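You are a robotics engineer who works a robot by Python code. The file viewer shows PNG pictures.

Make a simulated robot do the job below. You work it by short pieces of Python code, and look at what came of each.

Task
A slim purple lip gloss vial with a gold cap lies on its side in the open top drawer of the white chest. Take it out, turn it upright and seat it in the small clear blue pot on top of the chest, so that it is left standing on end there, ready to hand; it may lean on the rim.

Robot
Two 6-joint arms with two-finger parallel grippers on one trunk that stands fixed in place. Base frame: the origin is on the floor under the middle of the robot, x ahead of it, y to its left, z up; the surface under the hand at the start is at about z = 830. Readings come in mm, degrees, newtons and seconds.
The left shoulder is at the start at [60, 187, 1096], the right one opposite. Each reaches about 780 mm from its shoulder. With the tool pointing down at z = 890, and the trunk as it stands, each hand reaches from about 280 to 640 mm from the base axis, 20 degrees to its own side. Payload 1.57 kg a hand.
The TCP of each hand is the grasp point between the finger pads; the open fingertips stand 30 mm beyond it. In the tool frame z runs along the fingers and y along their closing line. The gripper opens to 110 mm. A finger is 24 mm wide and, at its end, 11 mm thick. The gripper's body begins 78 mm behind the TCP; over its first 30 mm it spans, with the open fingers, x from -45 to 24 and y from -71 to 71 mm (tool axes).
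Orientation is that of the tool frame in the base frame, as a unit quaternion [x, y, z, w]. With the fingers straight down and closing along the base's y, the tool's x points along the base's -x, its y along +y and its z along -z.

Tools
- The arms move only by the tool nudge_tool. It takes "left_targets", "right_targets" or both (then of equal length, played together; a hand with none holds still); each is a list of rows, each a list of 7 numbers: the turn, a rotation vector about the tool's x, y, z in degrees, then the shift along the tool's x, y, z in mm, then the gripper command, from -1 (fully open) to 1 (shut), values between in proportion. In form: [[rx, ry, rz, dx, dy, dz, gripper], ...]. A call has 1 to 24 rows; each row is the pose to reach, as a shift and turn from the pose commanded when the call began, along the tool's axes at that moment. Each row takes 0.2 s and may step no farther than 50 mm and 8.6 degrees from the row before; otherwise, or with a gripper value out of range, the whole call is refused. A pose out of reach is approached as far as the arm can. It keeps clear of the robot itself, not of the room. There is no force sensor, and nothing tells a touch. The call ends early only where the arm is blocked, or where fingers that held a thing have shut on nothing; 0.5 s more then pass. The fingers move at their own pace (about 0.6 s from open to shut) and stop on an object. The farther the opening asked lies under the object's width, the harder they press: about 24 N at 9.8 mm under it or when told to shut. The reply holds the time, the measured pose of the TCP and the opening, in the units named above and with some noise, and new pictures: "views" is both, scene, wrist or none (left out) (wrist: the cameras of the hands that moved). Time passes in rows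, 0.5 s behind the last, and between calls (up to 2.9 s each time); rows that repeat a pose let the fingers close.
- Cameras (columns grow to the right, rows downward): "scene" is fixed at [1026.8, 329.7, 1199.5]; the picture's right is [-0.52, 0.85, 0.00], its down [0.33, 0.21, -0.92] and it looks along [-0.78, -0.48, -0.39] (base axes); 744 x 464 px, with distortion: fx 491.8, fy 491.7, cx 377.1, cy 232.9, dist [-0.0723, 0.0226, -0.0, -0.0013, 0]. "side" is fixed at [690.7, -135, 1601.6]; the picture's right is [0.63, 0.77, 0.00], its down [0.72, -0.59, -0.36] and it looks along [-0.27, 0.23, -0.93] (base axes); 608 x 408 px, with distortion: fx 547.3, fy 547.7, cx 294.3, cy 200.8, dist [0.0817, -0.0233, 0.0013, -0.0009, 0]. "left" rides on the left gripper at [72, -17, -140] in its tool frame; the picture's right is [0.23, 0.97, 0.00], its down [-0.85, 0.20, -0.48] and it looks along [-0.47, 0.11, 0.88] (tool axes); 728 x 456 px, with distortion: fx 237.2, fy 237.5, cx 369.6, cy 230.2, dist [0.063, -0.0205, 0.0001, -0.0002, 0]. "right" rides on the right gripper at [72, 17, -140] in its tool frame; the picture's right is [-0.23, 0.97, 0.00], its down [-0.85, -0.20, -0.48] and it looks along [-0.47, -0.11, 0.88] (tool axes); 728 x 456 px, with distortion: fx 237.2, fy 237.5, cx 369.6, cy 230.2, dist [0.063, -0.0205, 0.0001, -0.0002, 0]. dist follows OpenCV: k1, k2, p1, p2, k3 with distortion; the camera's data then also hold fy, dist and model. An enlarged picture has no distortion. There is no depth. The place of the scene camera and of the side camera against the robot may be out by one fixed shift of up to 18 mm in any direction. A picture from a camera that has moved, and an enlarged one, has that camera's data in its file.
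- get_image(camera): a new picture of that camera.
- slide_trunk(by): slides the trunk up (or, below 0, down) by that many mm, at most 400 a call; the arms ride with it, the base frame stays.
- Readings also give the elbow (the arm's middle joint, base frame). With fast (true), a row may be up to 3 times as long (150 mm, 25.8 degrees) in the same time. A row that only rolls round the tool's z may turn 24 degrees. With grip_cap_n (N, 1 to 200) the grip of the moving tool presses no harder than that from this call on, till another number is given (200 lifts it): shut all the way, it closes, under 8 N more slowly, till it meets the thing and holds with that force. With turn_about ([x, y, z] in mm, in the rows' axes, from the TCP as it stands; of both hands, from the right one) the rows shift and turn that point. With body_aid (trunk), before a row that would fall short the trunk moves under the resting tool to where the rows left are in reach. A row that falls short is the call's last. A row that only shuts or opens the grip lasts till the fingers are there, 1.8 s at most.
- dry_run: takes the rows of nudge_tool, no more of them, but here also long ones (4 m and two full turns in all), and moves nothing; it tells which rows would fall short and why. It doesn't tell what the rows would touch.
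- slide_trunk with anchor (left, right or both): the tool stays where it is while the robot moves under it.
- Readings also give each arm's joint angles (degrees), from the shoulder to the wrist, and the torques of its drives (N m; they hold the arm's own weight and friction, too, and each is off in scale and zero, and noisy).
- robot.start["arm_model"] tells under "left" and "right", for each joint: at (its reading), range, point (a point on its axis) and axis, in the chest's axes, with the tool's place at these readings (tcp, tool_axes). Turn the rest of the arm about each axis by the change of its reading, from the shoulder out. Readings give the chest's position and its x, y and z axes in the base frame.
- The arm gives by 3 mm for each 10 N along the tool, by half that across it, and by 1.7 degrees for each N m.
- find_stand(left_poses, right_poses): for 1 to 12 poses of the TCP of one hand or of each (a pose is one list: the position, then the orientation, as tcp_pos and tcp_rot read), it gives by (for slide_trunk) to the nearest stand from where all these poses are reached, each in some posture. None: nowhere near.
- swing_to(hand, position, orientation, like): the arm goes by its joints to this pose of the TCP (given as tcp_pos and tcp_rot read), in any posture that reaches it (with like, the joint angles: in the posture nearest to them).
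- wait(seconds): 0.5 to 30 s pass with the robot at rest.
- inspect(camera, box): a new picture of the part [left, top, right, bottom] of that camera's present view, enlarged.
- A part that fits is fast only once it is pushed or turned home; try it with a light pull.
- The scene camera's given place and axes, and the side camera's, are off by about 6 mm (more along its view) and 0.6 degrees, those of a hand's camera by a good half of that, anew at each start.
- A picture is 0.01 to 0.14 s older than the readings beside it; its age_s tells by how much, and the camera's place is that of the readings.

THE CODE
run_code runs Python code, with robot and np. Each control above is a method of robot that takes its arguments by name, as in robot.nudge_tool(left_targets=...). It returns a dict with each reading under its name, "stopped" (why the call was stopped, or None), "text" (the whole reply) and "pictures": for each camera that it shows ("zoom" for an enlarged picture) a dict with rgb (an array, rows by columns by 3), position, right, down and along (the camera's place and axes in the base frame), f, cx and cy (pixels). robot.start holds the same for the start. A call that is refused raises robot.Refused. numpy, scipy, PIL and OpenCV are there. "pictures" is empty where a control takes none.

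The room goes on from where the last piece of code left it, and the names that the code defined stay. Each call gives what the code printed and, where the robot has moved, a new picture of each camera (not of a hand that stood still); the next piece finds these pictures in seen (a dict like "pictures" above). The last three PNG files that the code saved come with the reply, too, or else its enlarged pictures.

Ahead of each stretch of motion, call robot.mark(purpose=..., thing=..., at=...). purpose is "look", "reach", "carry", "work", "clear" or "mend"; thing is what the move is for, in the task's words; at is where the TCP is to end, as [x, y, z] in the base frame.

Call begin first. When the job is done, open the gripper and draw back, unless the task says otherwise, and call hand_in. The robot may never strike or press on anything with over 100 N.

Request:
begin()

```text
The code runs in /workdir/runs/start0.
time: 0.0
left_tcp_pos: [524.8, 179.3, 1129.7]
left_tcp_rot: [0.0, 1.0, 0.0, -0.001]
left_opening: 109.9
left_joint angles: [-0.9, 48.9, 0.0, 21.7, 0.0, 109.3, 0.9]
left_joint torques: [0.61, -18.26, 0.15, -3.32, 0.04, -0.01, -0.04]
left_elbow: [298.3, 184.7, 1256.5]
right_tcp_pos: [505.1, -207.8, 1154.5]
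right_tcp_rot: [0.0, 1.0, -0.001, -0.001]
right_opening: 110.0
right_joint angles: [2.7, 42.0, 0.0, 29.1, 0.0, 108.9, -2.7]
right_joint torques: [0.24, -10.17, -0.53, -2.26, 0.25, 0.15, -0.01]
right_elbow: [273.7, -193.4, 1287.4]
trunk travel left (down, up): [-624.0, 366.0]
chest position: [2.4, -0.4, 1096.5]
chest axes: [[1.0, -0.0002, -0.002], [0.0002, 1.0, 0.0001], [0.002, -0.0001, 1.0]]
at 0 s; pictures: scene, right, left, side
```

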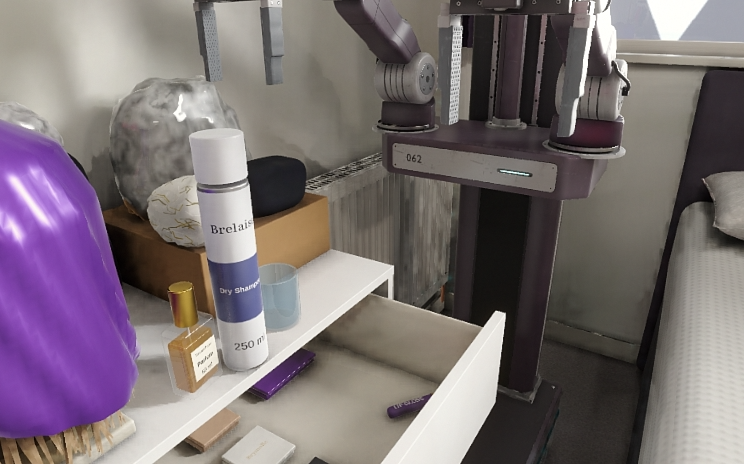

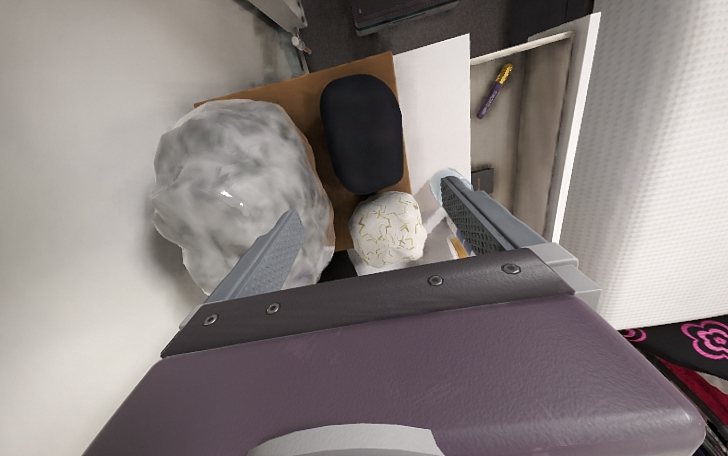

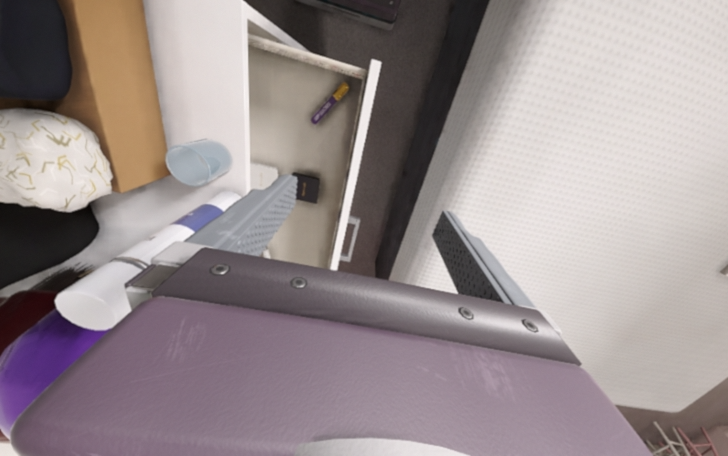

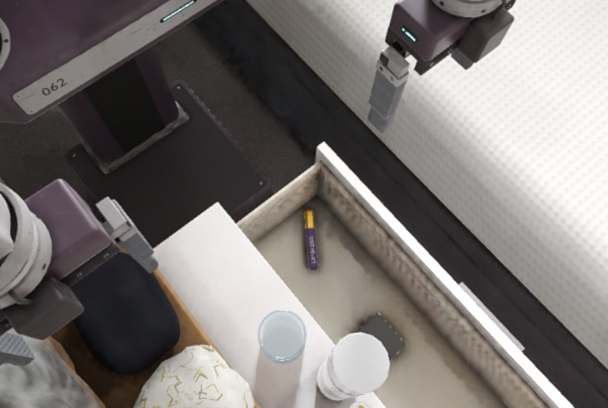

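```python
import json
s=robot.start
print(s.keys())
print(s['text'])
print(s['arm_model'])
for k,p in s['pictures'].items():
    print(k,{a:(b if a!='rgb' else b.shape) for a,b in p.items()})
z1=robot.inspect(camera='side',box=[260,190,370,290])
z2=robot.inspect(camera='left',box=[285,60,385,140])
z3=robot.inspect(camera='right',box=[450,45,550,135])
for z in (z1,z2,z3):
    print({a:(b if a!='rgb' else b.shape) for a,b in z['pictures']['zoom'].items()})
```

```text
dict_keys(['stopped', 'text', 'time', 'left_tcp_pos', 'left_tcp_rot', 'left_opening', 'left_joint angles', 'left_joint torques', 'left_elbow', 'right_tcp_pos', 'right_tcp_rot', 'right_opening', 'right_joint angles', 'right_joint torques', 'right_elbow', 'trunk travel left (down, up)', 'chest position', 'chest axes', 'pictures', 'arm_model'])
time: 0.0
left_tcp_pos: [524.8, 179.3, 1129.7]
left_tcp_rot: [0.0, 1.0, 0.0, -0.001]
left_opening: 109.9
left_joint angles: [-0.9, 48.9, 0.0, 21.7, 0.0, 109.3, 0.9]
left_joint torques: [0.61, -18.26, 0.15, -3.32, 0.04, -0.01, -0.04]
left_elbow: [298.3, 184.7, 1256.5]
right_tcp_pos: [505.1, -207.8, 1154.5]
right_tcp_rot: [0.0, 1.0, -0.001, -0.001]
right_opening: 110.0
right_joint angles: [2.7, 42.0, 0.0, 29.1, 0.0, 108.9, -2.7]
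right_joint torques: [0.24, -10.17, -0.53, -2.26, 0.25, 0.15, -0.01]
right_elbow: [273.7, -193.4, 1287.4]
trunk travel left (down, up): [-624.0, 366.0]
chest position: [2.4, -0.4, 1096.5]
chest axes: [[1.0, -0.0002, -0.002], [0.0002, 1.0, 0.0001], [0.002, -0.0001, 1.0]]
{'left': {'at': [-0.9, 48.9, 0.0, 21.75, -0.01, 109.3, 0.89], 'range': [[-129.0, 129.0], [-18.0, 155.0], [0.0, 0.0], [2.0, 147.0], [-164.0, 164.0], [-55.0, 115.0], [-172.0, 172.0]], 'point': [[58.0, 187.5, -99.6], [57.8, 187.5, 0.4], [122.2, 186.5, 56.9], [294.6, 183.8, 163.6], [359.3, 182.8, 221.8], [520.4, 180.2, 278.8], [520.6, 180.2, 208.8]], 'axis': [[-0.002, 0.0001, 1.0], [0.0157, 0.9999, -0.0001], [0.0, 0.0, 0.0], [0.0157, 0.9999, -0.0001], [-0.9427, 0.0148, -0.3333], [0.0157, 0.9999, 0.0], [-0.003, 0.0, 1.0]], 'slides': [False, False, False, False, False, False, False], 'tcp': [521.1, 180.2, 35.8], 'tool_axes': [[-1.0, 0.0001, -0.003], [0.0001, 1.0, 0.0], [0.003, 0.0, -1.0]]}, 'right': {'at': [2.74, 41.96, 0.0, 29.13, 0.0, 108.86, -2.73], 'range': [[-129.0, 129.0], [-18.0, 155.0], [0.0, 0.0], [2.0, 147.0], [-164.0, 164.0], [-55.0, 115.0], [-172.0, 172.0]], 'point': [[58.0, -187.3, -99.5], [57.8, -187.3, 0.5], [114.9, -190.0, 64.3], [273.0, -197.5, 191.0], [338.0, -200.7, 248.8], [499.4, -208.4, 304.5], [499.6, -208.4, 234.5]], 'axis': [[0.002, -0.0001, -1.0], [0.0477, 0.9989, 0.0], [0.0, 0.0, 0.0], [0.0477, 0.9989, 0.0], [0.9443, -0.0451, 0.3261], [0.0477, 0.9989, 0.0], [0.003, -0.0002, -1.0]], 'slides': [False, False, False, False, False, False, False], 'tcp': [500.1, -208.4, 61.5], 'tool_axes': [[-1.0, 0.0002, -0.003], [0.0002, 1.0, -0.0002], [0.003, -0.0002, -1.0]]}}
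scene {'position': array([1026.8,  329.7, 1199.5]), 'right': array([-0.5237,  0.8519,  0.    ]), 'down': array([ 0.3349,  0.2059, -0.9195]), 'along': array([-0.7833, -0.4816, -0.3931]), 'f': 491.8, 'cx': 377.1, 'cy': 232.9, 'fy': 491.7, 'dist': array([-0.0723,  0.0226, -0.    , -0.0013,  0.    ]), 'model': 'radial', 'age_s': 0.073, 'rgb': (464, 744, 3)}
right {'position': array([ 433.7, -192.2, 1294.7]), 'right': array([ 0.228 ,  0.9737, -0.001 ]), 'down': array([ 0.8551, -0.1997,  0.4784]), 'along': array([ 0.4656, -0.1099, -0.8782]), 'f': 237.2, 'cx': 369.6, 'cy': 230.2, 'fy': 237.5, 'dist': array([ 0.063 , -0.0205,  0.0001, -0.0002,  0.    ]), 'model': 'radial', 'age_s': 0.089, 'rgb': (456, 728, 3)}
left {'position': array([ 454.2,  161.1, 1269.2]), 'right': array([-2.269e-01,  9.739e-01,  5.000e-04]), 'down': array([0.8557, 0.1991, 0.4776]), 'along': array([ 0.4651,  0.1088, -0.8786]), 'f': 237.2, 'cx': 369.6, 'cy': 230.2, 'fy': 237.5, 'dist': array([ 0.063 , -0.0205,  0.0001, -0.0002,  0.    ]), 'model': 'radial', 'age_s': 0.072, 'rgb': (456, 728, 3)}
side {'position': array([ 690.7, -135. , 1601.6]), 'right': array([0.6342, 0.7732, 0.    ]), 'down': array([ 0.7227, -0.5929, -0.3552]), 'along': array([-0.2746,  0.2253, -0.9348]), 'f': 547.3, 'cx': 294.3, 'cy': 200.8, 'fy': 547.7, 'dist': array([ 0.0817, -0.0233,  0.0013, -0.0009,  0.    ]), 'model': 'radial', 'age_s': 0.067, 'rgb': (408, 608, 3)}
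{'position': array([ 690.7, -135. , 1601.6]), 'right': array([0.6342, 0.7732, 0.    ]), 'down': array([ 0.7227, -0.5929, -0.3552]), 'along': array([-0.2746,  0.2253, -0.9348]), 'f': 2250.3, 'cx': 219.0, 'cy': 44.1, 'age_s': 0.067, 'rgb': (410, 608, 3)}
{'position': array([ 454.2,  161.1, 1269.2]), 'right': array([-2.269e-01,  9.739e-01,  5.000e-04]), 'down': array([0.8557, 0.1991, 0.4776]), 'along': array([ 0.4651,  0.1088, -0.8786]), 'f': 1397.0, 'cx': 564.3, 'cy': 975.8, 'age_s': 0.072, 'rgb': (453, 728, 3)}
{'position': array([ 433.7, -192.2, 1294.7]), 'right': array([ 0.228 ,  0.9737, -0.001 ]), 'down': array([ 0.8551, -0.1997,  0.4784]), 'along': array([ 0.4656, -0.1099, -0.8782]), 'f': 1235.0, 'cx': -293.5, 'cy': 932.3, 'age_s': 0.089, 'rgb': (453, 728, 3)}
at 0 s; pictures: 002_zoom.png, 003_zoom.png, 004_zoom.png
```

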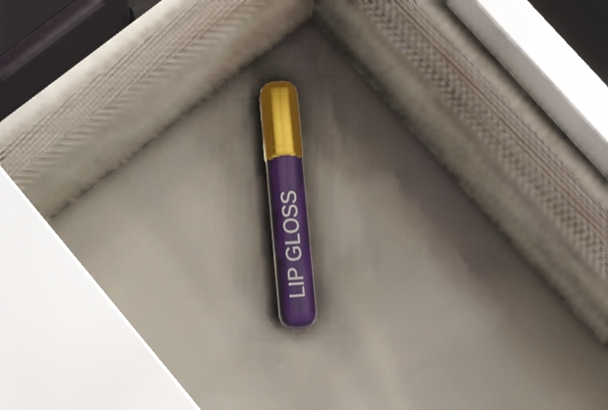

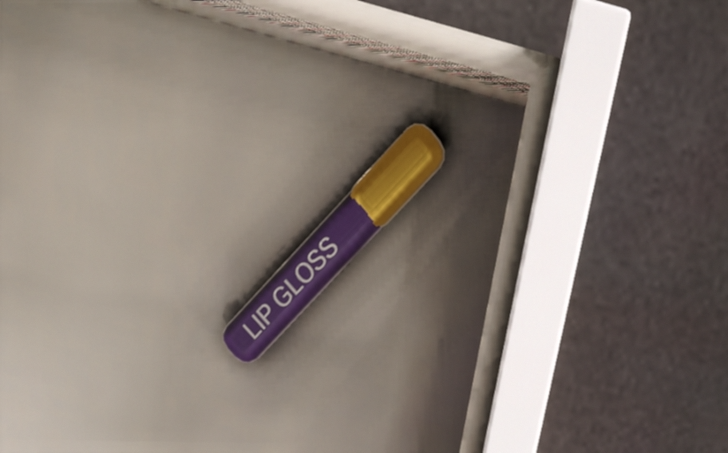

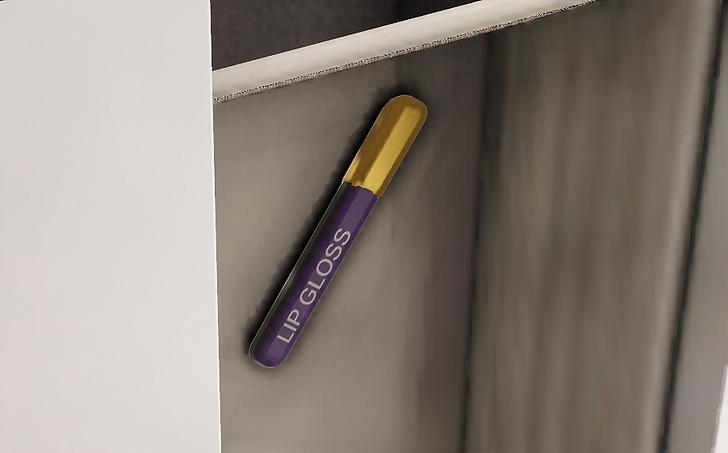

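```python
import cv2
from scipy.spatial.transform import Rotation as R
from PIL import Image
def ray(p,u,v):
    f=p['f'];fy=p.get('fy',f)
    if 'dist' in p and p['dist'] is not None:
        K=np.array([[f,0,p['cx']],[0,fy,p['cy']],[0,0,1]])
        x,y=cv2.undistortPoints(np.array([[[u,v]]],float),K,np.array(p['dist'],float))[0,0]
    else:
        x,y=(u-p['cx'])/f,(v-p['cy'])/fy
    d=np.array(p['along'])+x*np.array(p['right'])+y*np.array(p['down'])
    return np.array(p['position'],float),d/np.linalg.norm(d)
def tri(rs):
    A=np.zeros((3,3));b=np.zeros(3)
    for o,d in rs:
        M=np.eye(3)-np.outer(d,d);A+=M;b+=M@o
    x=np.linalg.solve(A,b)
    return x,[round(float(np.linalg.norm(np.cross(x-o,d))),1) for o,d in rs]
def atz(p,u,v,z):
    o,d=ray(p,u,v);return o+d*(z-o[2])/d[2]
def proj(p,X):
    X=np.atleast_2d(np.array(X,float))-p['position']
    c=np.stack([X@p['right'],X@p['down'],X@p['along']],1)
    f=p['f'];fy=p.get('fy',f)
    K=np.array([[f,0,p['cx']],[0,fy,p['cy']],[0,0,1]])
    d=np.array(p['dist'],float) if 'dist' in p else np.zeros(5)
    return cv2.projectPoints(c,np.zeros(3),np.zeros(3),K,d)[0][:,0]
np.set_printoptions(precision=1,suppress=True)
Z1,Z2,Z3=[z['pictures']['zoom'] for z in (z1,z2,z3)]
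for n,a,b,c in [('cap',(278.5,82),(431,127),(411,97)),('bottom',(299,326),(233,355),(263,365)),('joint',(284,157),(365,208),(360,187))]:
    print(n,tri([ray(Z1,*a),ray(Z2,*b),ray(Z3,*c)]),tri([ray(Z2,*b),ray(Z3,*c)]))
q1=robot.inspect(camera='side',box=[235,295,335,375])
q2=robot.inspect(camera='left',box=[150,125,250,200])
q3=robot.inspect(camera='scene',box=[220,250,350,345])
Q1,Q2,Q3=[z['pictures']['zoom'] for z in (q1,q2,q3)]
```

```text
cap (array([441.8, 105.9, 665. ]), [7.2, 4.8, 5.4]) (array([440. , 107.4, 674.7]), [2.7, 2.7])
bottom (array([533.7,  42.9, 664.3]), [7.3, 2.9, 5.9]) (array([531.5,  45.9, 673. ]), [1.5, 1.5])
joint (array([471.3,  85.9, 664.5]), [6.9, 3.0, 5.3]) (array([469.8,  88.1, 672.7]), [1.4, 1.4])
at 0 s; pictures: 005_zoom.png, 006_zoom.png, 007_zoom.png
```

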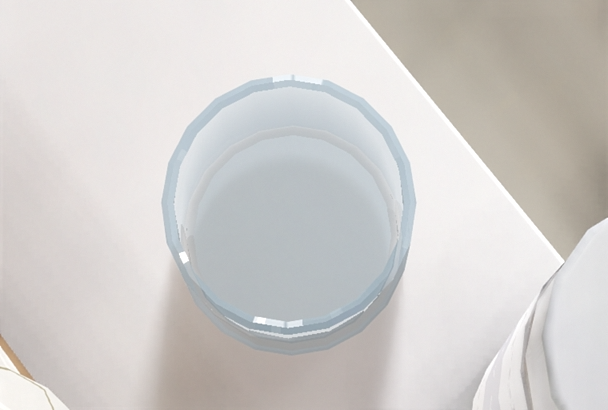

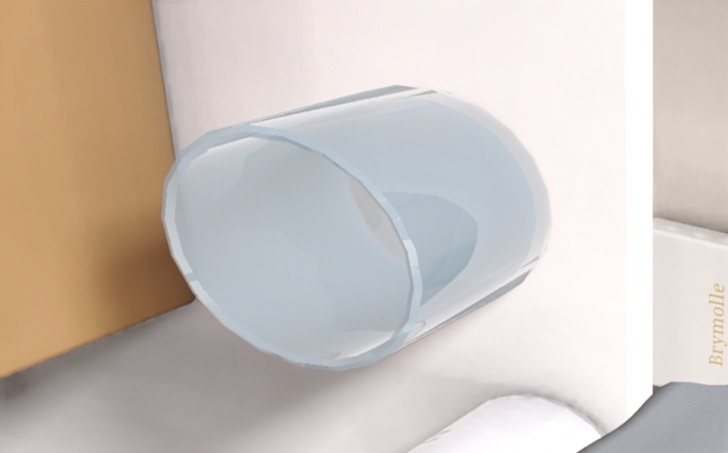

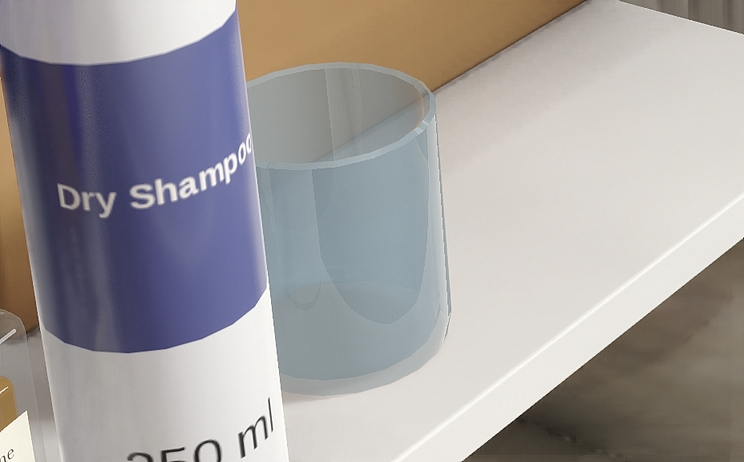

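```python
print('rim',tri([ray(Q1,290,206),ray(Q2,292,247),ray(Q3,331,116)]))
print('rim',tri([ray(Q1,290,206),ray(Q2,292,247)]),tri([ray(Q2,292,247),ray(Q3,331,116)]))
w1=robot.inspect(camera='side',box=[130,120,430,408])
w2=robot.inspect(camera='left',box=[100,0,420,220])
w3=robot.inspect(camera='right',box=[350,0,630,220])
W1,W2,W3=[z['pictures']['zoom'] for z in (w1,w2,w3)]
```

```text
rim (array([608.5, -88.6, 892.5]), [4.6, 1.4, 3.6])
rim (array([610.7, -91.2, 886.8]), [1.7, 1.7]) (array([606.1, -86.8, 894. ]), [0.6, 0.6])
at 0 s; pictures: 008_zoom.png, 009_zoom.png, 010_zoom.png
```

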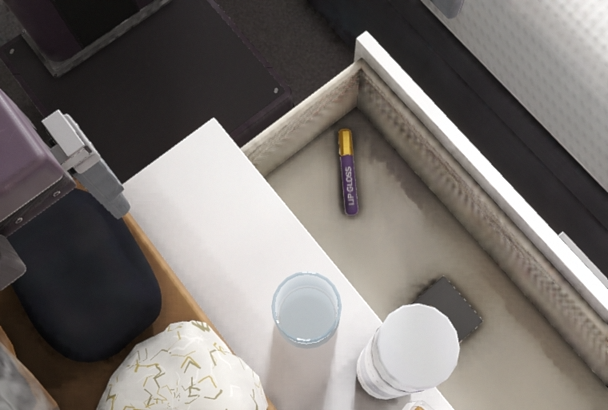

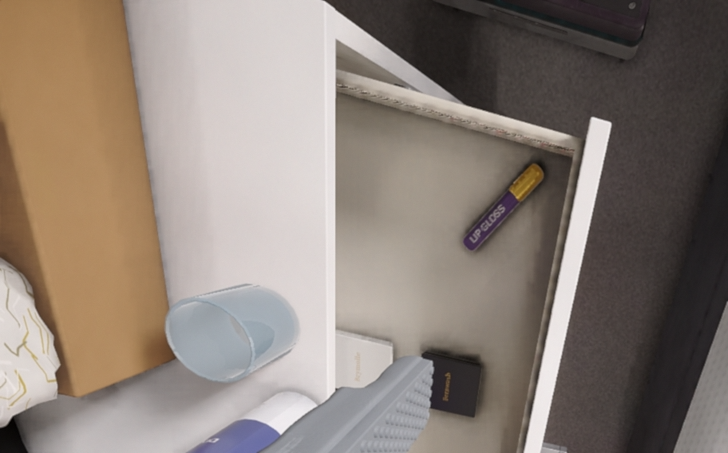

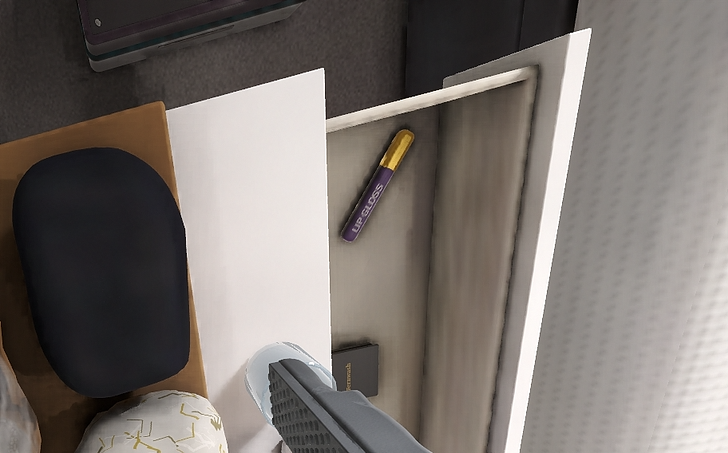

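```python
w4=robot.inspect(camera='scene',box=[170,110,530,464])
w5=robot.inspect(camera='scene',box=[300,230,530,440])
w6=robot.inspect(camera='right',box=[400,140,520,270])
W4,W5,W6=[z['pictures']['zoom'] for z in (w4,w5,w6)]
```

```text
at 0 s; pictures: 011_zoom.png, 012_zoom.png, 013_zoom.png
```

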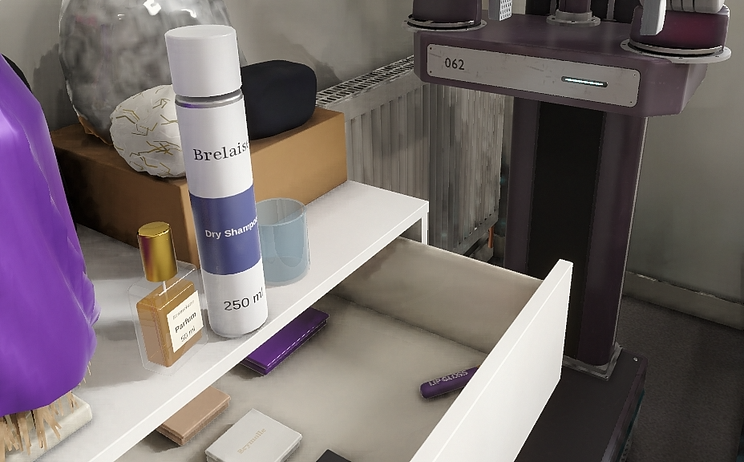

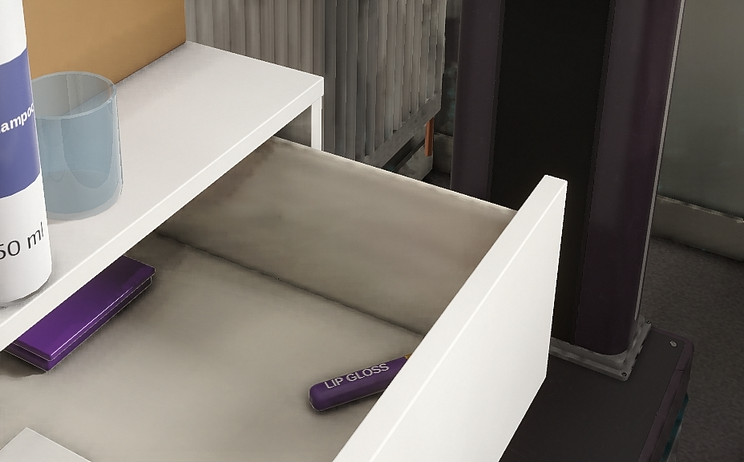

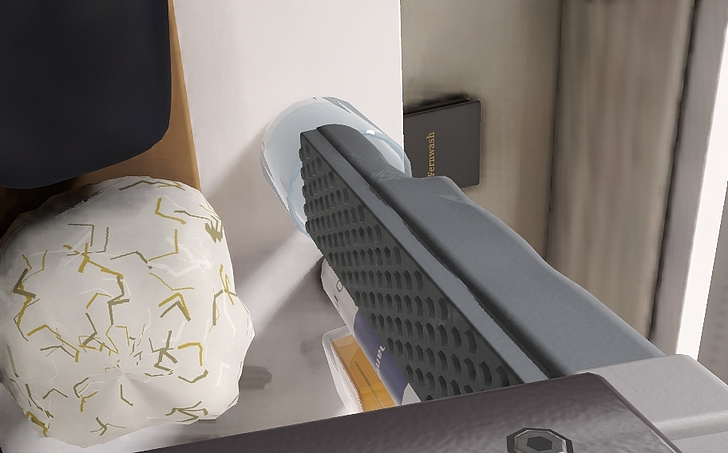

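```python
def rep(n,obs):
    rs={k:ray(p,*uv) for k,(p,uv) in obs.items()}
    print(n,tri(list(rs.values())), 'hands:',tri([rs['L'],rs['R']]) if 'L' in rs and 'R' in rs else '')
rep('chest corner',{'S':(W1,(214,118)),'L':(W2,(324,1)),'R':(W3,(324,68)),'C':(W5,(324,77))})
rep('front outer corner',{'S':(W1,(367,31)),'L':(W2,(611,122)),'R':(W3,(591,28)),'C':(W5,(567,180))})
rep('front inner corner',{'S':(W1,(357,38)),'L':(W2,(591,117)),'R':(W3,(571,33)),'C':(W5,(546,175))})
rep('side wall top at front',{'S':(W1,(358,64)),'L':(W2,(578,139)),'R':(W3,(532,68))})
rep('floor corner',{'S':(W1,(358,107)),'R':(W3,(438,101))})
rep('bottom',{'S':(Z1,(299,326)),'L':(Z2,(233,355)),'R':(Z3,(263,365)),'C':(W5,(313,399))})
P0=s['pictures']
rep('can top',{'S':(W1,(419,346)),'L':(P0['left'],(80,309)),'C':(W4,(200,32))})
rep('black box corner',{'S':(W1,(443,276)),'L':(W2,(482,362)),'R':(W3,(378,345))})
print('chest edge',atz(W2,328,380,830),atz(W3,330,340,830),atz(W1,380,320,830),atz(W4,100,455,830))
print('front inner edge',atz(W2,526,453,810),atz(W3,505,453,810),atz(W1,608,319,810))
print('box',atz(W2,175,360,830),atz(W2,124,0,830),atz(W5,186,41,830))
rep('box top corner',{'R':(W3,(164,101)),'C':(W4,(344,113))})
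rep('box top corner2',{'L':(W2,(73,394)),'C':(W4,(176,190))})
for Q,pts in ((Q1,[(164,206),(416,206),(290,76),(290,337)]),(Q2,[(162,210),(421,290),(245,123),(338,370)]),(Q3,[(436,100),(340,63),(315,169)])):
    print([atz(Q,*p,892) for p in pts])
print(atz(Q3,325,394,828),atz(Q3,451,320,828),atz(Q2,551,215,828))
```

```text
chest corner (array([386.7, -32.6, 825.9]), [7.8, 3.9, 5.6, 1.6]) hands: (array([386.1, -29.5, 834.5]), [2.0, 2.0])
front outer corner (array([405.1, 166.6, 808. ]), [8.3, 3.6, 4.6, 2.8]) hands: (array([404.6, 167.2, 814.9]), [2.2, 2.2])
front inner corner (array([405.1, 152.1, 807.9]), [8.0, 3.1, 5.2, 2.7]) hands: (array([404.8, 152.2, 816.7]), [1.8, 1.8])
side wall top at front (array([420.4, 142.3, 782.3]), [10.1, 5.4, 6.8]) hands: (array([418.6, 145. , 790.9]), [2.4, 2.4])
floor corner (array([428.1, 138.3, 659.7]), [6.1, 6.1]) hands: 
bottom (array([533.6,  44.2, 660.5]), [7.7, 2.1, 6.1, 2.6]) hands: (array([531.5,  45.9, 673. ]), [1.5, 1.5])
can top (array([ 694.3,  -65.9, 1097.1]), [3.3, 3.1, 1.1]) hands: 
black box corner (array([658.6,  76.9, 666.9]), [6.9, 6.2, 7.0]) hands: (array([653.6,  78.7, 677.7]), [4.8, 4.8])
chest edge [645.9 -31.4 830. ] [588.6 -30.4 830. ] [659.5 -40.  830. ] [861.9 -28.7 830. ]
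front inner edge [687.6 152.7 810. ] [759.  153.1 810. ] [799.7 135.9 810. ]
box [ 657.6 -161.6  830. ] [ 412.4 -158.4  830. ] [ 396.4 -156.1  830. ]
box top corner (array([ 393.1, -156.4,  927.4]), [2.4, 2.4]) hands: 
box top corner2 (array([ 659.8, -172.2,  919. ]), [0.5, 0.5]) hands: 
[array([ 593.1, -114.3,  892. ]), array([632.1, -66.7, 892. ]), array([588.1, -70.7, 892. ]), array([ 636.6, -109.8,  892. ])]
[array([ 604.8, -119.8,  892. ]), array([611.3, -57.4, 892. ]), array([577.7, -96.5, 892. ]), array([638.9, -80.7, 892. ])]
[array([581. , -70.1, 892. ]), array([ 577.7, -108.8,  892. ]), array([628.3, -71.8, 892. ])]
[637.3 -67.  828. ] [591.  -61.5 828. ] [605.7 -55.2 828. ]
at 0 s; pictures: none, as the robot has not moved
```

```python
g1=robot.inspect(camera='side',box=[350,0,530,140])
g2=robot.inspect(camera='side',box=[0,165,180,370])
g3=robot.inspect(camera='scene',box=[410,0,630,150])
G1,G2,G3=[z['pictures']['zoom'] for z in (g1,g2,g3)]
```

```text
at 0 s; pictures: 014_zoom.png, 015_zoom.png, 016_zoom.png
```

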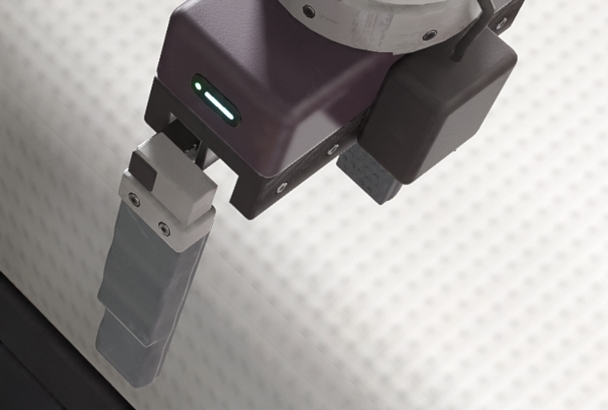

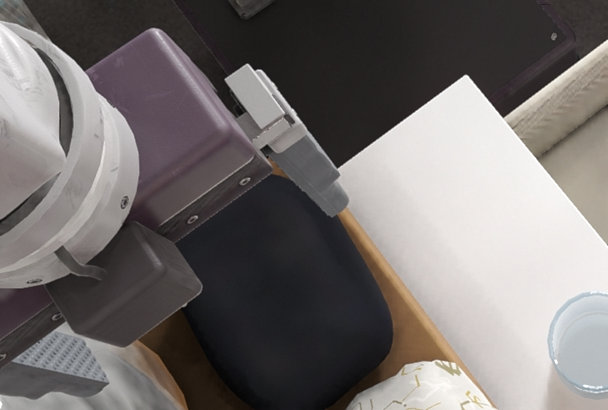

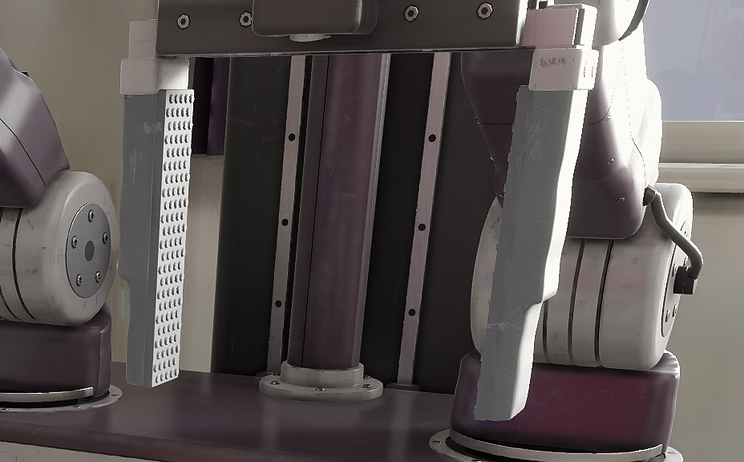

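```python
def box_edges(lo,hi):
    import itertools
    V=np.array(list(itertools.product(*zip(lo,hi))),float)
    E=[(i,j) for i in range(8) for j in range(i) if bin(i^j).count('1')==1]
    return V,E
def draw_box(img,p,pos,Rm,lo,hi,col):
    V,E=box_edges(lo,hi);uv=proj(p,V@Rm.T+pos)
    for i,j in E: cv2.line(img,tuple(np.round(uv[i]).astype(int).tolist()),tuple(np.round(uv[j]).astype(int).tolist()),col,1,cv2.LINE_AA)
for n,(p,h) in enumerate(((G1,'left'),(G2,'right'),(G3,'left'))):
    img=np.ascontiguousarray(p['rgb']).copy()
    pos=np.array(s[h+'_tcp_pos']);Rm=R.from_quat(s[h+'_tcp_rot']).as_matrix()
    draw_box(img,p,pos,Rm,(-24,-55,-140),(24,55,-78),(0,255,0))
    draw_box(img,p,pos,Rm,(-45,-18,-130),(-24,18,-85),(255,255,0))
    draw_box(img,p,pos,Rm,(-12,55,-70),(12,66,30),(255,0,0))
    draw_box(img,p,pos,Rm,(-12,-66,-70),(12,-55,30),(255,0,0))
    cy=-17 if h=='left' else 17
    draw_box(img,p,pos,Rm,(67,cy-5,-145),(77,cy+5,-135),(0,255,255))
    Image.fromarray(img).save(f'ov{n}.png')
```

```text
at 0 s; pictures: ov0.png, ov1.png, ov2.png
```

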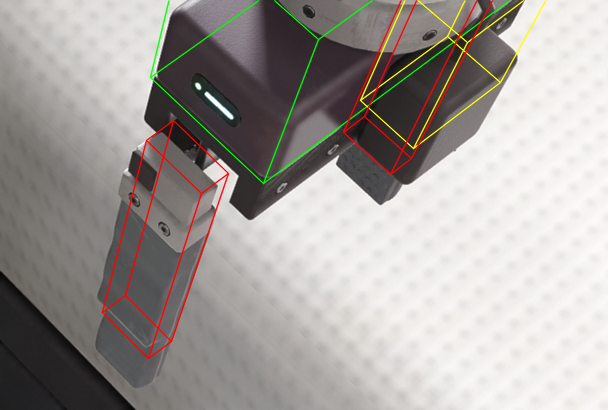

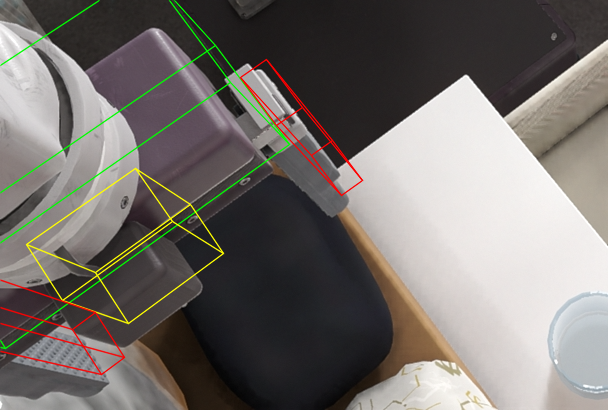

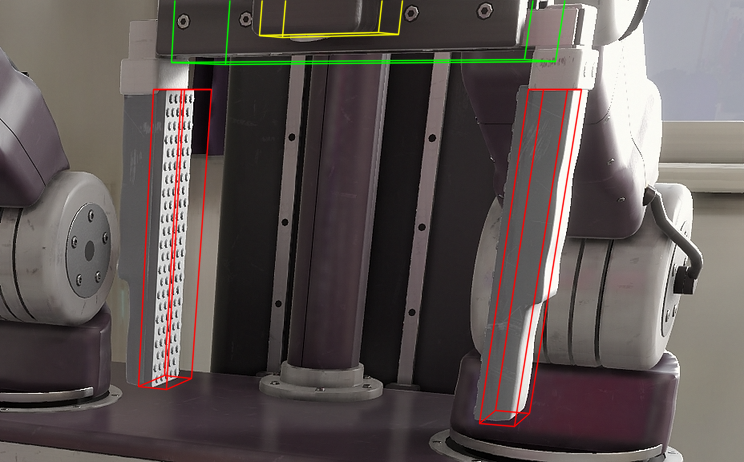

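```python
from scipy.optimize import least_squares
obs={
'chest':{'S':(W1,(214,118)),'L':(W2,(324,1)),'R':(W3,(324,68)),'C':(W5,(324,77))},
'fo':{'S':(W1,(367,31)),'L':(W2,(611,122)),'R':(W3,(591,28)),'C':(W5,(567,180))},
'fi':{'S':(W1,(357,38)),'L':(W2,(591,117)),'R':(W3,(571,33)),'C':(W5,(546,175))},
'cap':{'S':(Z1,(278.5,82)),'L':(Z2,(433,128)),'R':(Z3,(411,97))},
'bot':{'S':(Z1,(299,326)),'L':(Z2,(233,355)),'R':(Z3,(263,365)),'C':(W5,(313,399))},
'joint':{'S':(Z1,(284,157)),'L':(Z2,(365,208)),'R':(Z3,(360,187))},
'rim':{'S':(Q1,(290,206)),'L':(Q2,(292,247)),'C':(Q3,(331,116))},
'can':{'S':(W1,(419,346)),'L':(P0['left'],(80,309)),'C':(W4,(200,32))},
}
def toolpt(h,v,st=s): return np.array(st[h+'_tcp_pos'])+R.from_quat(st[h+'_tcp_rot']).apply(v)
known=[('S',G1,(140,388),toolpt('left',(-12,-66,30))),('S',G1,(95,344),toolpt('left',(12,-66,30))),
('S',G1,(381,205),toolpt('left',(-12,55,30))),('S',G2,(335,217),toolpt('right',(-12,55,30))),('S',G2,(109,380),toolpt('right',(-12,-55,30))),
('C',G3,(152,387),toolpt('left',(-12,-55,30))),('C',G3,(178,377),toolpt('left',(12,-55,30))),('C',G3,(474,417),toolpt('left',(-12,55,30)))]
cams=['S','C','L','R'];names=list(obs)
X0=np.array([tri([ray(p,*uv) for p,uv in obs[n].values()])[0] for n in names])
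def res(v):
    c={k:v[6*i:6*i+6] for i,k in enumerate(cams)};sh=v[24:27];X=v[27:].reshape(-1,3)
    r=[]
    def one(k,p,uv,x,sig):
        o,d=ray(p,*uv);o=o+c[k][:3]+(sh if k in 'SC' else 0);d=R.from_rotvec(np.radians(c[k][3:])).apply(d)
        r.extend(np.cross(x-o,d)/sig)
    for n,x in zip(names,X):
        for k,(p,uv) in obs[n].items(): one(k,p,uv,x,4 if n=='can' else 1.0)
    for k,p,uv,x in known: one(k,p,uv,x,1.5)
    for k in cams:
        r.extend(c[k][:3]/(5 if k in 'SC' else 2.2));r.extend(c[k][3:]/(0.45 if k in 'SC' else 0.25))
    r.extend(sh/8)
    return np.array(r)
sol=least_squares(res,np.r_[np.zeros(27),X0.ravel()])
print(sol.cost)
np.set_printoptions(precision=2)
print(sol.x[:24].reshape(4,6),sol.x[24:27])
np.set_printoptions(precision=1)
XB=dict(zip(names,sol.x[27:].reshape(-1,3)));print(XB)
corr={k:(sol.x[6*i:6*i+3]+(sol.x[24:27] if k in 'SC' else 0),R.from_rotvec(np.radians(sol.x[6*i+3:6*i+6]))) for i,k in enumerate(cams)}
def fix(p,k):
    q=dict(p);t,r=corr[k];q['position']=p['position']+t
    for a in('right','down','along'):q[a]=r.apply(p[a])
    return q
print('side wall top',tri([ray(fix(W1,'S'),358,64),ray(fix(W2,'L'),578,139),ray(fix(W3,'R'),532,68)]))
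print(proj(fix(P0['side'],'S'),[P0['left']['position'],P0['right']['position']]),proj(fix(P0['scene'],'C'),[P0['left']['position'],P0['right']['position']]))
print('len',np.linalg.norm(XB['cap']-XB['bot']))
zz=XB['cap'][2]
print('dia',np.linalg.norm(atz(fix(Z1,'S'),272,230,zz)-atz(fix(Z1,'S'),308,227,zz)),np.linalg.norm(atz(fix(Z1,'S'),262,120,zz)-atz(fix(Z1,'S'),300,117,zz)))
# drawer's walls
for z in (780,785,790):
    print(z,atz(fix(W5,'C'),273,138,z),atz(fix(W5,'C'),515,213,z),atz(fix(Z3,'R'),213,102,z),atz(fix(Z3,'R'),590,2,z),atz(fix(Z3,'R'),213,71,z),atz(fix(W1,'S'),242,149,z))
for z in (655,660,665):
    print(z,atz(fix(W5,'C'),160,233,z),atz(fix(W5,'C'),425,333,z),atz(fix(Z1,'S'),55,218,z),atz(fix(Z1,'S'),312,25,z),atz(fix(Z1,'S'),600,345,z),atz(fix(Z3,'R'),467,440,z),atz(fix(Z2,'L'),525,108,z))
```

```text
9.837862686845549
[[-1.24  1.89  1.82  0.42 -0.15  0.04]
 [-1.17 -0.52 -2.04 -0.36 -0.04  0.12]
 [ 1.6   1.76 -0.97  0.19  0.    0.15]
 [-0.84 -0.46 -0.2   0.02  0.08  0.15]] [-6.17  3.5  -0.56]
{'chest': array([385.8, -28.3, 828.4]), 'fo': array([403.8, 170.1, 810.4]), 'fi': array([403.8, 155.6, 810.3]), 'cap': array([439.9, 111.8, 665. ]), 'bot': array([531.9,  48.6, 665.3]), 'joint': array([469.5,  91.2, 666. ]), 'rim': array([606.7, -80.1, 898. ]), 'can': array([ 690.5,  -57.9, 1098.8])}
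side wall top (array([418.4, 147.4, 782.8]), [2.8, 1.3, 1.9])
[[391.8 -74.7]
 [-50.5 145.6]] [[521.6 -46.4]
 [277.7 -45.8]]
len 111.65942148266214
dia 15.662130031856423 16.830538877727612
780 [414.1 -57.4 780. ] [414.3 140.  780. ] [424.9 -10.9 780. ] [425.  113.6 780. ] [415.9 -10.5 780. ] [416.8 -20.1 780. ]
785 [421.4 -52.7 785. ] [421.6 142.3 785. ] [425.  -12.6 785. ] [425.  110.6 785. ] [416.  -12.3 785. ] [418.4 -20.7 785. ]
790 [428.6 -48.  790. ] [428.8 144.6 790. ] [425.1 -14.4 790. ] [425.1 107.6 790. ] [416.2 -14.1 790. ] [420.  -21.4 790. ]
655 [ 421.8 -170.8  655. ] [419.9  81.  655. ] [424.7  -1.5 655. ] [426.4 144.4 655. ] [617.4 145.1 655. ] [589.6 148.3 655. ] [424.5 142.7 655. ]
660 [ 427.3 -166.1  660. ] [425.5  83.3 660. ] [426.   -2.2 660. ] [427.7 142.9 660. ] [617.8 143.6 660. ] [588.4 145.7 660. ] [424.8 142.9 660. ]
665 [ 432.8 -161.5  665. ] [431.   85.6 665. ] [427.4  -2.8 665. ] [429.1 141.5 665. ] [618.1 142.2 665. ] [587.2 143.  665. ] [425.  143.1 665. ]
at 0 s; pictures: none, as the robot has not moved
```

```python
AM=s['arm_model']['left'];CH=np.array(s['chest position']);CA=np.array(s['chest axes']).T
q0=np.array(AM['at']);RNG=np.array(AM['range']);act=[0,1,3,4,5,6]
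def fk(q,ch=None,full=False):
    ch=CH if ch is None else ch
    Rm=np.eye(3);t=np.zeros(3);pts=[]
    for i in range(7):
        p=np.array(AM['point'][i]);pts.append(Rm@p+t)
        a=np.array(AM['axis'][i])
        if not a.any(): continue
        Ri=R.from_rotvec(a/np.linalg.norm(a)*np.radians(q[i]-q0[i])).as_matrix()
        t=t+Rm@(p-Ri@p);Rm=Rm@Ri
    pos=CA@(Rm@np.array(AM['tcp'])+t)+ch;Ro=CA@Rm@np.array(AM['tool_axes']).T
    return (pos,Ro,np.array(pts)@CA.T+ch) if full else (pos,Ro)
def ik(pos,Rm,qi,ch=None):
    def f(v):
        q=np.zeros(7);q[act]=v;p,r=fk(q,ch)
        return np.r_[p-pos,200*R.from_matrix(r@Rm.T).as_rotvec()]
    so=least_squares(f,np.clip(np.array(qi,float)[act],RNG[act,0]+.01,RNG[act,1]-.01),bounds=(RNG[act,0],RNG[act,1]))
    q=np.zeros(7);q[act]=so.x;return q,np.linalg.norm(so.fun)
print(fk(q0))
BOT=XB['bot'].copy();CAP=XB['cap'].copy();BOT[2]=CAP[2]=666
A=(CAP-BOT)/np.linalg.norm(CAP-BOT);UP=np.array([0,0,1.])
def grasp(sd,th,d=25,BOT=BOT,A=A):
    t=np.radians(th);z=-UP*np.cos(t)+A*np.sin(t);x=A*np.cos(t)+UP*np.sin(t)
    Rm=np.stack([x,np.cross(z,x),z],1);return BOT+A*sd-z*d,Rm
def place(sd,th,psi,c,d=25,zb=834):
    t=np.radians(th);f=np.array([np.cos(np.radians(psi)),np.sin(np.radians(psi)),0])
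    z=f*np.cos(t)+UP*np.sin(t);x=UP*np.cos(t)-f*np.sin(t)
    Rm=np.stack([x,np.cross(z,x),z],1);return np.array([c[0],c[1],zb+sd])-z*d,Rm
def boxpts(lo,hi,st=6):
    g=np.stack(np.meshgrid(*[np.linspace(a,b,max(2,int((b-a)/st)+1)) for a,b in zip(lo,hi)],indexing='ij'),-1).reshape(-1,3)
    return g[(np.isclose(g,lo)|np.isclose(g,hi)).any(1)]
def parts(op):
    h=op/2
    cyl=np.array([[42*np.cos(a),42*np.sin(a),z] for a in np.linspace(0,6.28,24) for z in np.linspace(-285,-135,16)])
    return {'fing':np.r_[boxpts((-12,h,-5),(12,h+11,30)),boxpts((-12,-h-11,-5),(12,-h,30)),boxpts((-14,h,-95),(14,h+16,-5)),boxpts((-14,-h-16,-95),(14,-h,-5))],
     'body':boxpts((-24,-56,-140),(24,56,-78)),'box':boxpts((-45,-19,-132),(-24,19,-83)),'cam':boxpts((24,-42,-175),(97,10,-125)),'wrist':cyl}
def dbox(P,lo,hi):
    c=(np.array(lo)+hi)/2;e=(np.array(hi)-lo)/2;q=np.abs(P-c)-e
    return np.linalg.norm(np.maximum(q,0),axis=1)+np.minimum(q.max(1),0)
def dcyl(P,c,r,z0,z1):
    q=np.stack([np.linalg.norm(P[:,:2]-c,axis=1)-r,np.abs(P[:,2]-(z0+z1)/2)-(z1-z0)/2],1)
    return np.linalg.norm(np.maximum(q,0),axis=1)+np.minimum(q.max(1),0)
POT=np.array([606.7,-81.])
env={'side':lambda P:dbox(P,(415,-300,650),(425,155,788)),'inner':lambda P:dbox(P,(415,145,650),(1200,155,788)),
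'front':lambda P:dbox(P,(403,154,620),(1200,171,813)),'top':lambda P:dbox(P,(385,-450,812),(1200,-28,830)),
'can':lambda P:dcyl(P,(691,-60),30,830,1102),'pot':lambda P:dcyl(P,POT,32,830,898),'box':lambda P:dbox(P,(390,-450,830),(662,-153,1030))}
def clear(pos,Rm,op,n=3,extra=None):
    out=[]
    pp=parts(op)
    if extra is not None: pp['vial']=extra
    for k,P in pp.items():
        W=P@Rm.T+pos
        for e,f in env.items(): out.append((round(float(f(W).min()),1),k,e))
    return sorted(out)[:n]
for sd in (70,75,80,85):
    for th in (8,12,16,20):
        p,r=grasp(sd,th);print(sd,th,p,clear(p,r,36),ik(p,r,[-14,90,0,70,0,60,20]))
for psi in (-30,-45,-55,-65,-75,-90):
    for th in (0,15):
        p,r=place(80,th,psi,POT);q,e=ik(p,r,[0,90,0,60,-100,60,-50]);q2,e2=ik(p,r,[0,90,0,60,100,60,50])
        print(psi,th,p,clear(p,r,36),q,round(e,1),q2,round(e2,1))
```

```text
(array([ 523.6,  179.7, 1131.3]), array([[-1.,  0.,  0.],
       [ 0.,  1.,  0.],
       [-0.,  0., -1.]]))
70 8 [477.1  86.2 690.8] [(5.3, 'body', 'inner'), (9.7, 'body', 'side'), (14.3, 'body', 'front')] (array([-15.1,  79.5,   0. ,  64.8,  -3.9,  43.3, -16.4]), np.float64(5.099710750925874e-13))
70 12 [478.5  85.3 690.5] [(9.5, 'body', 'inner'), (15.8, 'body', 'side'), (18.5, 'body', 'front')] (array([-15.8,  83.6,   0. ,  55.2,  -4.8,  52.6, -15.4]), np.float64(2.6064189037740078e-12))
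70 16 [479.9  84.3 690. ] [(13.7, 'body', 'inner'), (21.9, 'body', 'side'), (22.2, 'fing', 'side')] (array([-16.5,  89.4,   0. ,  42.6,  -5.5,  63.4, -14.9]), np.float64(1.6023494277519553e-13))
70 20 [481.3  83.4 689.5] [(17.8, 'body', 'inner'), (22.1, 'fing', 'side'), (25.3, 'body', 'top')] (array([-17.1, 102.6,   0. ,  14.2,  -5.9,  82.2, -15.6]), np.float64(0.9514632517336232))
75 8 [473.   89.1 690.8] [(2.5, 'body', 'inner'), (5.6, 'body', 'side'), (11.5, 'body', 'front')] (array([-14.9,  78.7,   0. ,  67. ,  -4. ,  42. , -16.5]), np.float64(4.758052673208154e-13))
75 12 [474.4  88.1 690.5] [(6.6, 'body', 'inner'), (11.7, 'body', 'side'), (15.6, 'body', 'front')] (array([-15.6,  82.6,   0. ,  57.9,  -5. ,  51. , -15.4]), np.float64(2.6743943427581723e-13))
75 16 [475.8  87.1 690. ] [(10.8, 'body', 'inner'), (17.8, 'body', 'side'), (18.0, 'fing', 'side')] (array([-16.3,  87.8,   0. ,  46.2,  -5.6,  61.3, -14.8]), np.float64(5.189363749562824e-11))
75 20 [477.2  86.2 689.5] [(15.0, 'body', 'inner'), (18.0, 'fing', 'side'), (22.7, 'fing', 'inner')] (array([-16.9,  97.1,   0. ,  26.3,  -6.1,  75.8, -15.1]), np.float64(2.4538375094076795e-13))
80 8 [468.9  91.9 690.8] [(-0.4, 'body', 'inner'), (1.5, 'body', 'side'), (8.6, 'body', 'front')] (array([-14.7,  77.9,   0. ,  69. ,  -4.2,  40.6, -16.5]), np.float64(1.4150601729174805e-13))
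80 12 [470.3  90.9 690.5] [(3.8, 'body', 'inner'), (7.6, 'body', 'side'), (12.8, 'body', 'front')] (array([-15.4,  81.6,   0. ,  60.3,  -5.1,  49.5, -15.4]), np.float64(2.0855657656740893e-13))
80 16 [471.7  90.  690. ] [(8.0, 'body', 'inner'), (13.7, 'body', 'side'), (13.9, 'fing', 'side')] (array([-16.1,  86.5,   0. ,  49.5,  -5.8,  59.4, -14.7]), np.float64(3.989135078243188e-13))
80 20 [473.   89.  689.5] [(12.2, 'body', 'inner'), (13.9, 'fing', 'side'), (19.7, 'body', 'side')] (array([-16.8,  94. ,   0. ,  33.3,  -6.3,  71.9, -14.8]), np.float64(1.153832684792842e-11))
85 8 [464.7  94.7 690.8] [(-3.2, 'body', 'inner'), (-2.6, 'body', 'side'), (5.8, 'body', 'front')] (array([-14.4,  77.2,   0. ,  71. ,  -4.3,  39.4, -16.5]), np.float64(9.374799542338914e-13))
85 12 [466.2  93.8 690.5] [(1.0, 'body', 'inner'), (3.4, 'body', 'side'), (9.9, 'fing', 'side')] (array([-15.2,  80.7,   0. ,  62.7,  -5.3,  48.1, -15.3]), np.float64(1.9276497167090247e-13))
85 16 [467.6  92.8 690. ] [(5.2, 'body', 'inner'), (9.5, 'body', 'side'), (9.8, 'fing', 'side')] (array([-15.9,  85.3,   0. ,  52.5,  -6. ,  57.6, -14.7]), np.float64(2.444348672855469e-13))
85 20 [468.9  91.9 689.5] [(9.3, 'body', 'inner'), (9.7, 'fing', 'side'), (15.6, 'body', 'side')] (array([-16.6,  91.8,   0. ,  38.4,  -6.5,  69. , -14.6]), np.float64(7.483351204300056e-14))
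-30 0 [585.  -68.5 914. ] [(3.6, 'fing', 'pot'), (35.5, 'fing', 'can'), (39.0, 'box', 'top')] [ -33.9   70.6    0.   102.2 -164.    82.8   -2. ] 44.1 [-18.9  70.8   0.  101.9 164.   82.8   2. ] 17.5
-30 15 [585.8 -68.9 907.5] [(-1.5, 'fing', 'pot'), (0.5, 'box', 'top'), (7.2, 'wrist', 'top')] [ -33.9   84.5    0.    88.2 -164.    97.6    1.1] 44.5 [-18.9  84.7   0.   87.6 164.   97.3   0.8] 18.8
-45 0 [589.  -63.3 914. ] [(3.6, 'fing', 'pot'), (30.4, 'fing', 'can'), (40.2, 'box', 'top')] [ -34.9   70.2    0.   102.6 -164.    82.4   -2.2] 95.7 [-12.4  72.    0.   96.3 146.9  80.2   6.3] 0.0
-45 15 [589.6 -63.9 907.5] [(-1.5, 'fing', 'pot'), (3.5, 'wrist', 'front'), (8.3, 'wrist', 'side')] [ -34.8   84.8    0.    88.3 -164.    98.4    5. ] 94.4 [-13.2  86.1   0.   81.6 149.3  94.5   6.4] 0.0
-55 0 [592.4 -60.5 914. ] [(3.6, 'fing', 'pot'), (28.3, 'fing', 'can'), (46.1, 'box', 'top')] [ -35.6   69.9    0.   102.7 -164.    81.8   -2.4] 130.1 [ -7.   74.4   0.   87.  130.5  77.7  14. ] 0.0
-55 15 [592.8 -61.2 907.5] [(-6.4, 'wrist', 'front'), (-1.5, 'fing', 'pot'), (5.6, 'wrist', 'inner')] [ -35.5   85.4    0.    87.6 -164.    99.2    7.9] 127.6 [ -8.   88.6   0.   71.8 135.1  91.3  14.2] 0.0
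-65 0 [596.1 -58.3 914. ] [(3.6, 'fing', 'pot'), (27.5, 'fing', 'can'), (53.7, 'box', 'top')] [ -36.3   69.6    0.   102.6 -164.    81.    -2.8] 164.3 [ -3.3  78.7   0.   73.4 115.5  77.1  25. ] 0.0
-65 15 [596.5 -59.1 907.5] [(-8.1, 'wrist', 'front'), (-1.5, 'fing', 'pot'), (12.2, 'wrist', 'inner')] [ -36.1   86.6    0.    86.2 -164.   100.2   11.1] 160.5 [ -4.4  93.8   0.   56.  122.7  89.1  26. ] 0.0
-75 0 [600.2 -56.9 914. ] [(3.6, 'fing', 'pot'), (28.0, 'fing', 'can'), (59.4, 'wrist', 'front')] [  -7.1   67.2    0.    75.2  -75.4  -55.  -143.1] 79.9 [ -1.1  86.3   0.   52.7 102.3  79.5  39.8] 0.0
-75 15 [600.5 -57.7 907.5] [(-8.0, 'wrist', 'front'), (-1.5, 'fing', 'pot'), (16.4, 'wrist', 'inner')] [ -36.7   88.3    0.    83.7 -164.   101.6   15.1] 193.0 [ -2.2 111.1   0.   14.2 112.2  85.1  51.5] 0.6
-90 0 [606.7 -56.  914. ] [(3.6, 'fing', 'pot'), (21.1, 'fing', 'can'), (56.7, 'body', 'can')] [  -7.2   68.6    0.    68.5  -85.9  -55.  -137. ] 108.5 [ -0.1 101.9   0.   14.2  90.7  85.   63.9] 22.3
-90 15 [606.7 -56.9 907.5] [(-5.4, 'wrist', 'front'), (-1.5, 'fing', 'pot'), (19.0, 'wrist', 'inner')] [ -37.4   92.7    0.    76.9 -164.   104.4   23.3] 240.6 [ -0.9 108.1   0.   14.2 104.3  88.7  58.4] 38.7
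at 0 s; pictures: none, as the robot has not moved
```

```python
from scipy.spatial.transform import Slerp
cmd={'p':np.array(s['left_tcp_pos'],float),'R':R.from_quat(s['left_tcp_rot']).as_matrix(),'g':-1.0}
def gop(o): return 1-2*o/110
def rows_of(path):
    return [[*np.degrees(R.from_matrix(cmd['R'].T@r).as_rotvec()).tolist(),*(cmd['R'].T@(p-cmd['p'])).tolist(),float(g)] for p,r,g in path]
def ease(t): return t*t*(3-2*t)
def line(p,r,g,n,fr=None):
    p0,r0,g0=(cmd['p'],cmd['R'],cmd['g']) if fr is None else fr
    sl=Slerp([0,1],R.from_matrix([r0,r]))
    return [(p0+(p-p0)*e,sl(e).as_matrix(),g0+(g-g0)*e) for e in ease(np.arange(1,n+1)/n)]
def steps(path):
    pp=[(cmd['p'],cmd['R'],0)]+list(path)
    return max(np.linalg.norm(b[0]-a[0]) for a,b in zip(pp,pp[1:])),max(np.degrees(R.from_matrix(a[1].T@b[1]).magnitude()) for a,b in zip(pp,pp[1:]))
log=[]
def go(path,**kw):
    r=robot.nudge_tool(left_targets=rows_of(path),**kw);log.append(r)
    cmd['p'],cmd['R'],cmd['g']=path[-1]
    print(r['text']);print('stopped',r['stopped'],'err',np.array(r['left_tcp_pos'])-cmd['p'],np.degrees(R.from_matrix(R.from_quat(r['left_tcp_rot']).as_matrix()@cmd['R'].T).as_rotvec()))
    return r
pg,Rg=grasp(81,15,26.5)
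pre=pg-Rg[:,2]*85
# one flowing curve which ends along the fingers' direction
def bez(Ps,t):
    Ps=[np.array(p,float) for p in Ps]
    while len(Ps)>1: Ps=[a+(b-a)*t for a,b in zip(Ps,Ps[1:])]
    return Ps[0]
n=14;sl=Slerp([0,1],R.from_matrix([cmd['R'],Rg]))
path=[]
for i in range(1,n+1):
    e=ease(i/n);e2=ease(min(1,i/(n-4)))
    path.append((bez([cmd['p'],pre-Rg[:,2]*250,pre-Rg[:,2]*130,pre],e),sl(e2).as_matrix(),-1+(gop(36)+1)*e2))
print(steps(path))
for p,r,g in path: print(p,clear(p,r,(1-g)*55,2))
d=robot.dry_run(left_targets=rows_of(path+[(pg,Rg,gop(36))]));print(d['text'])
```

```text
(np.float64(38.89201027627644), np.float64(5.548783116998211))
[ 525.5  173.4 1124.7] [(195.3, 'fing', 'can'), (220.7, 'body', 'can')]
[ 527.3  157.8 1110.7] [(185.2, 'fing', 'can'), (202.1, 'body', 'can')]
[ 529.3  136.7 1089.1] [(173.6, 'fing', 'can'), (177.7, 'body', 'can')]
[ 530.4  114.4 1061.4] [(154.6, 'body', 'can'), (157.5, 'box', 'can')]
[ 530.1   94.5 1029. ] [(133.7, 'box', 'can'), (139.6, 'body', 'can')]
[527.9  79.4 993.3] [(115.2, 'box', 'can'), (122.0, 'wrist', 'can')]
[523.8  69.8 955.8] [(106.4, 'wrist', 'can'), (108.2, 'box', 'can')]
[518.2  65.7 918. ] [(84.3, 'fing', 'top'), (93.6, 'fing', 'front')]
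[511.6  65.6 881.3] [(67.6, 'fing', 'front'), (69.1, 'fing', 'top')]
[504.9  68.1 847.3] [(51.7, 'fing', 'front'), (53.7, 'fing', 'inner')]
[498.6  71.7 817.8] [(38.7, 'fing', 'inner'), (41.4, 'fing', 'side')]
[493.5  75.  794.5] [(35.2, 'fing', 'inner'), (36.2, 'fing', 'side')]
[490.2  77.3 779.2] [(32.8, 'fing', 'inner'), (32.8, 'fing', 'side')]
[488.9  78.1 773.7] [(31.6, 'fing', 'side'), (32.0, 'fing', 'inner')]
every row is in reach
at 0 s; pictures: scene, side
```

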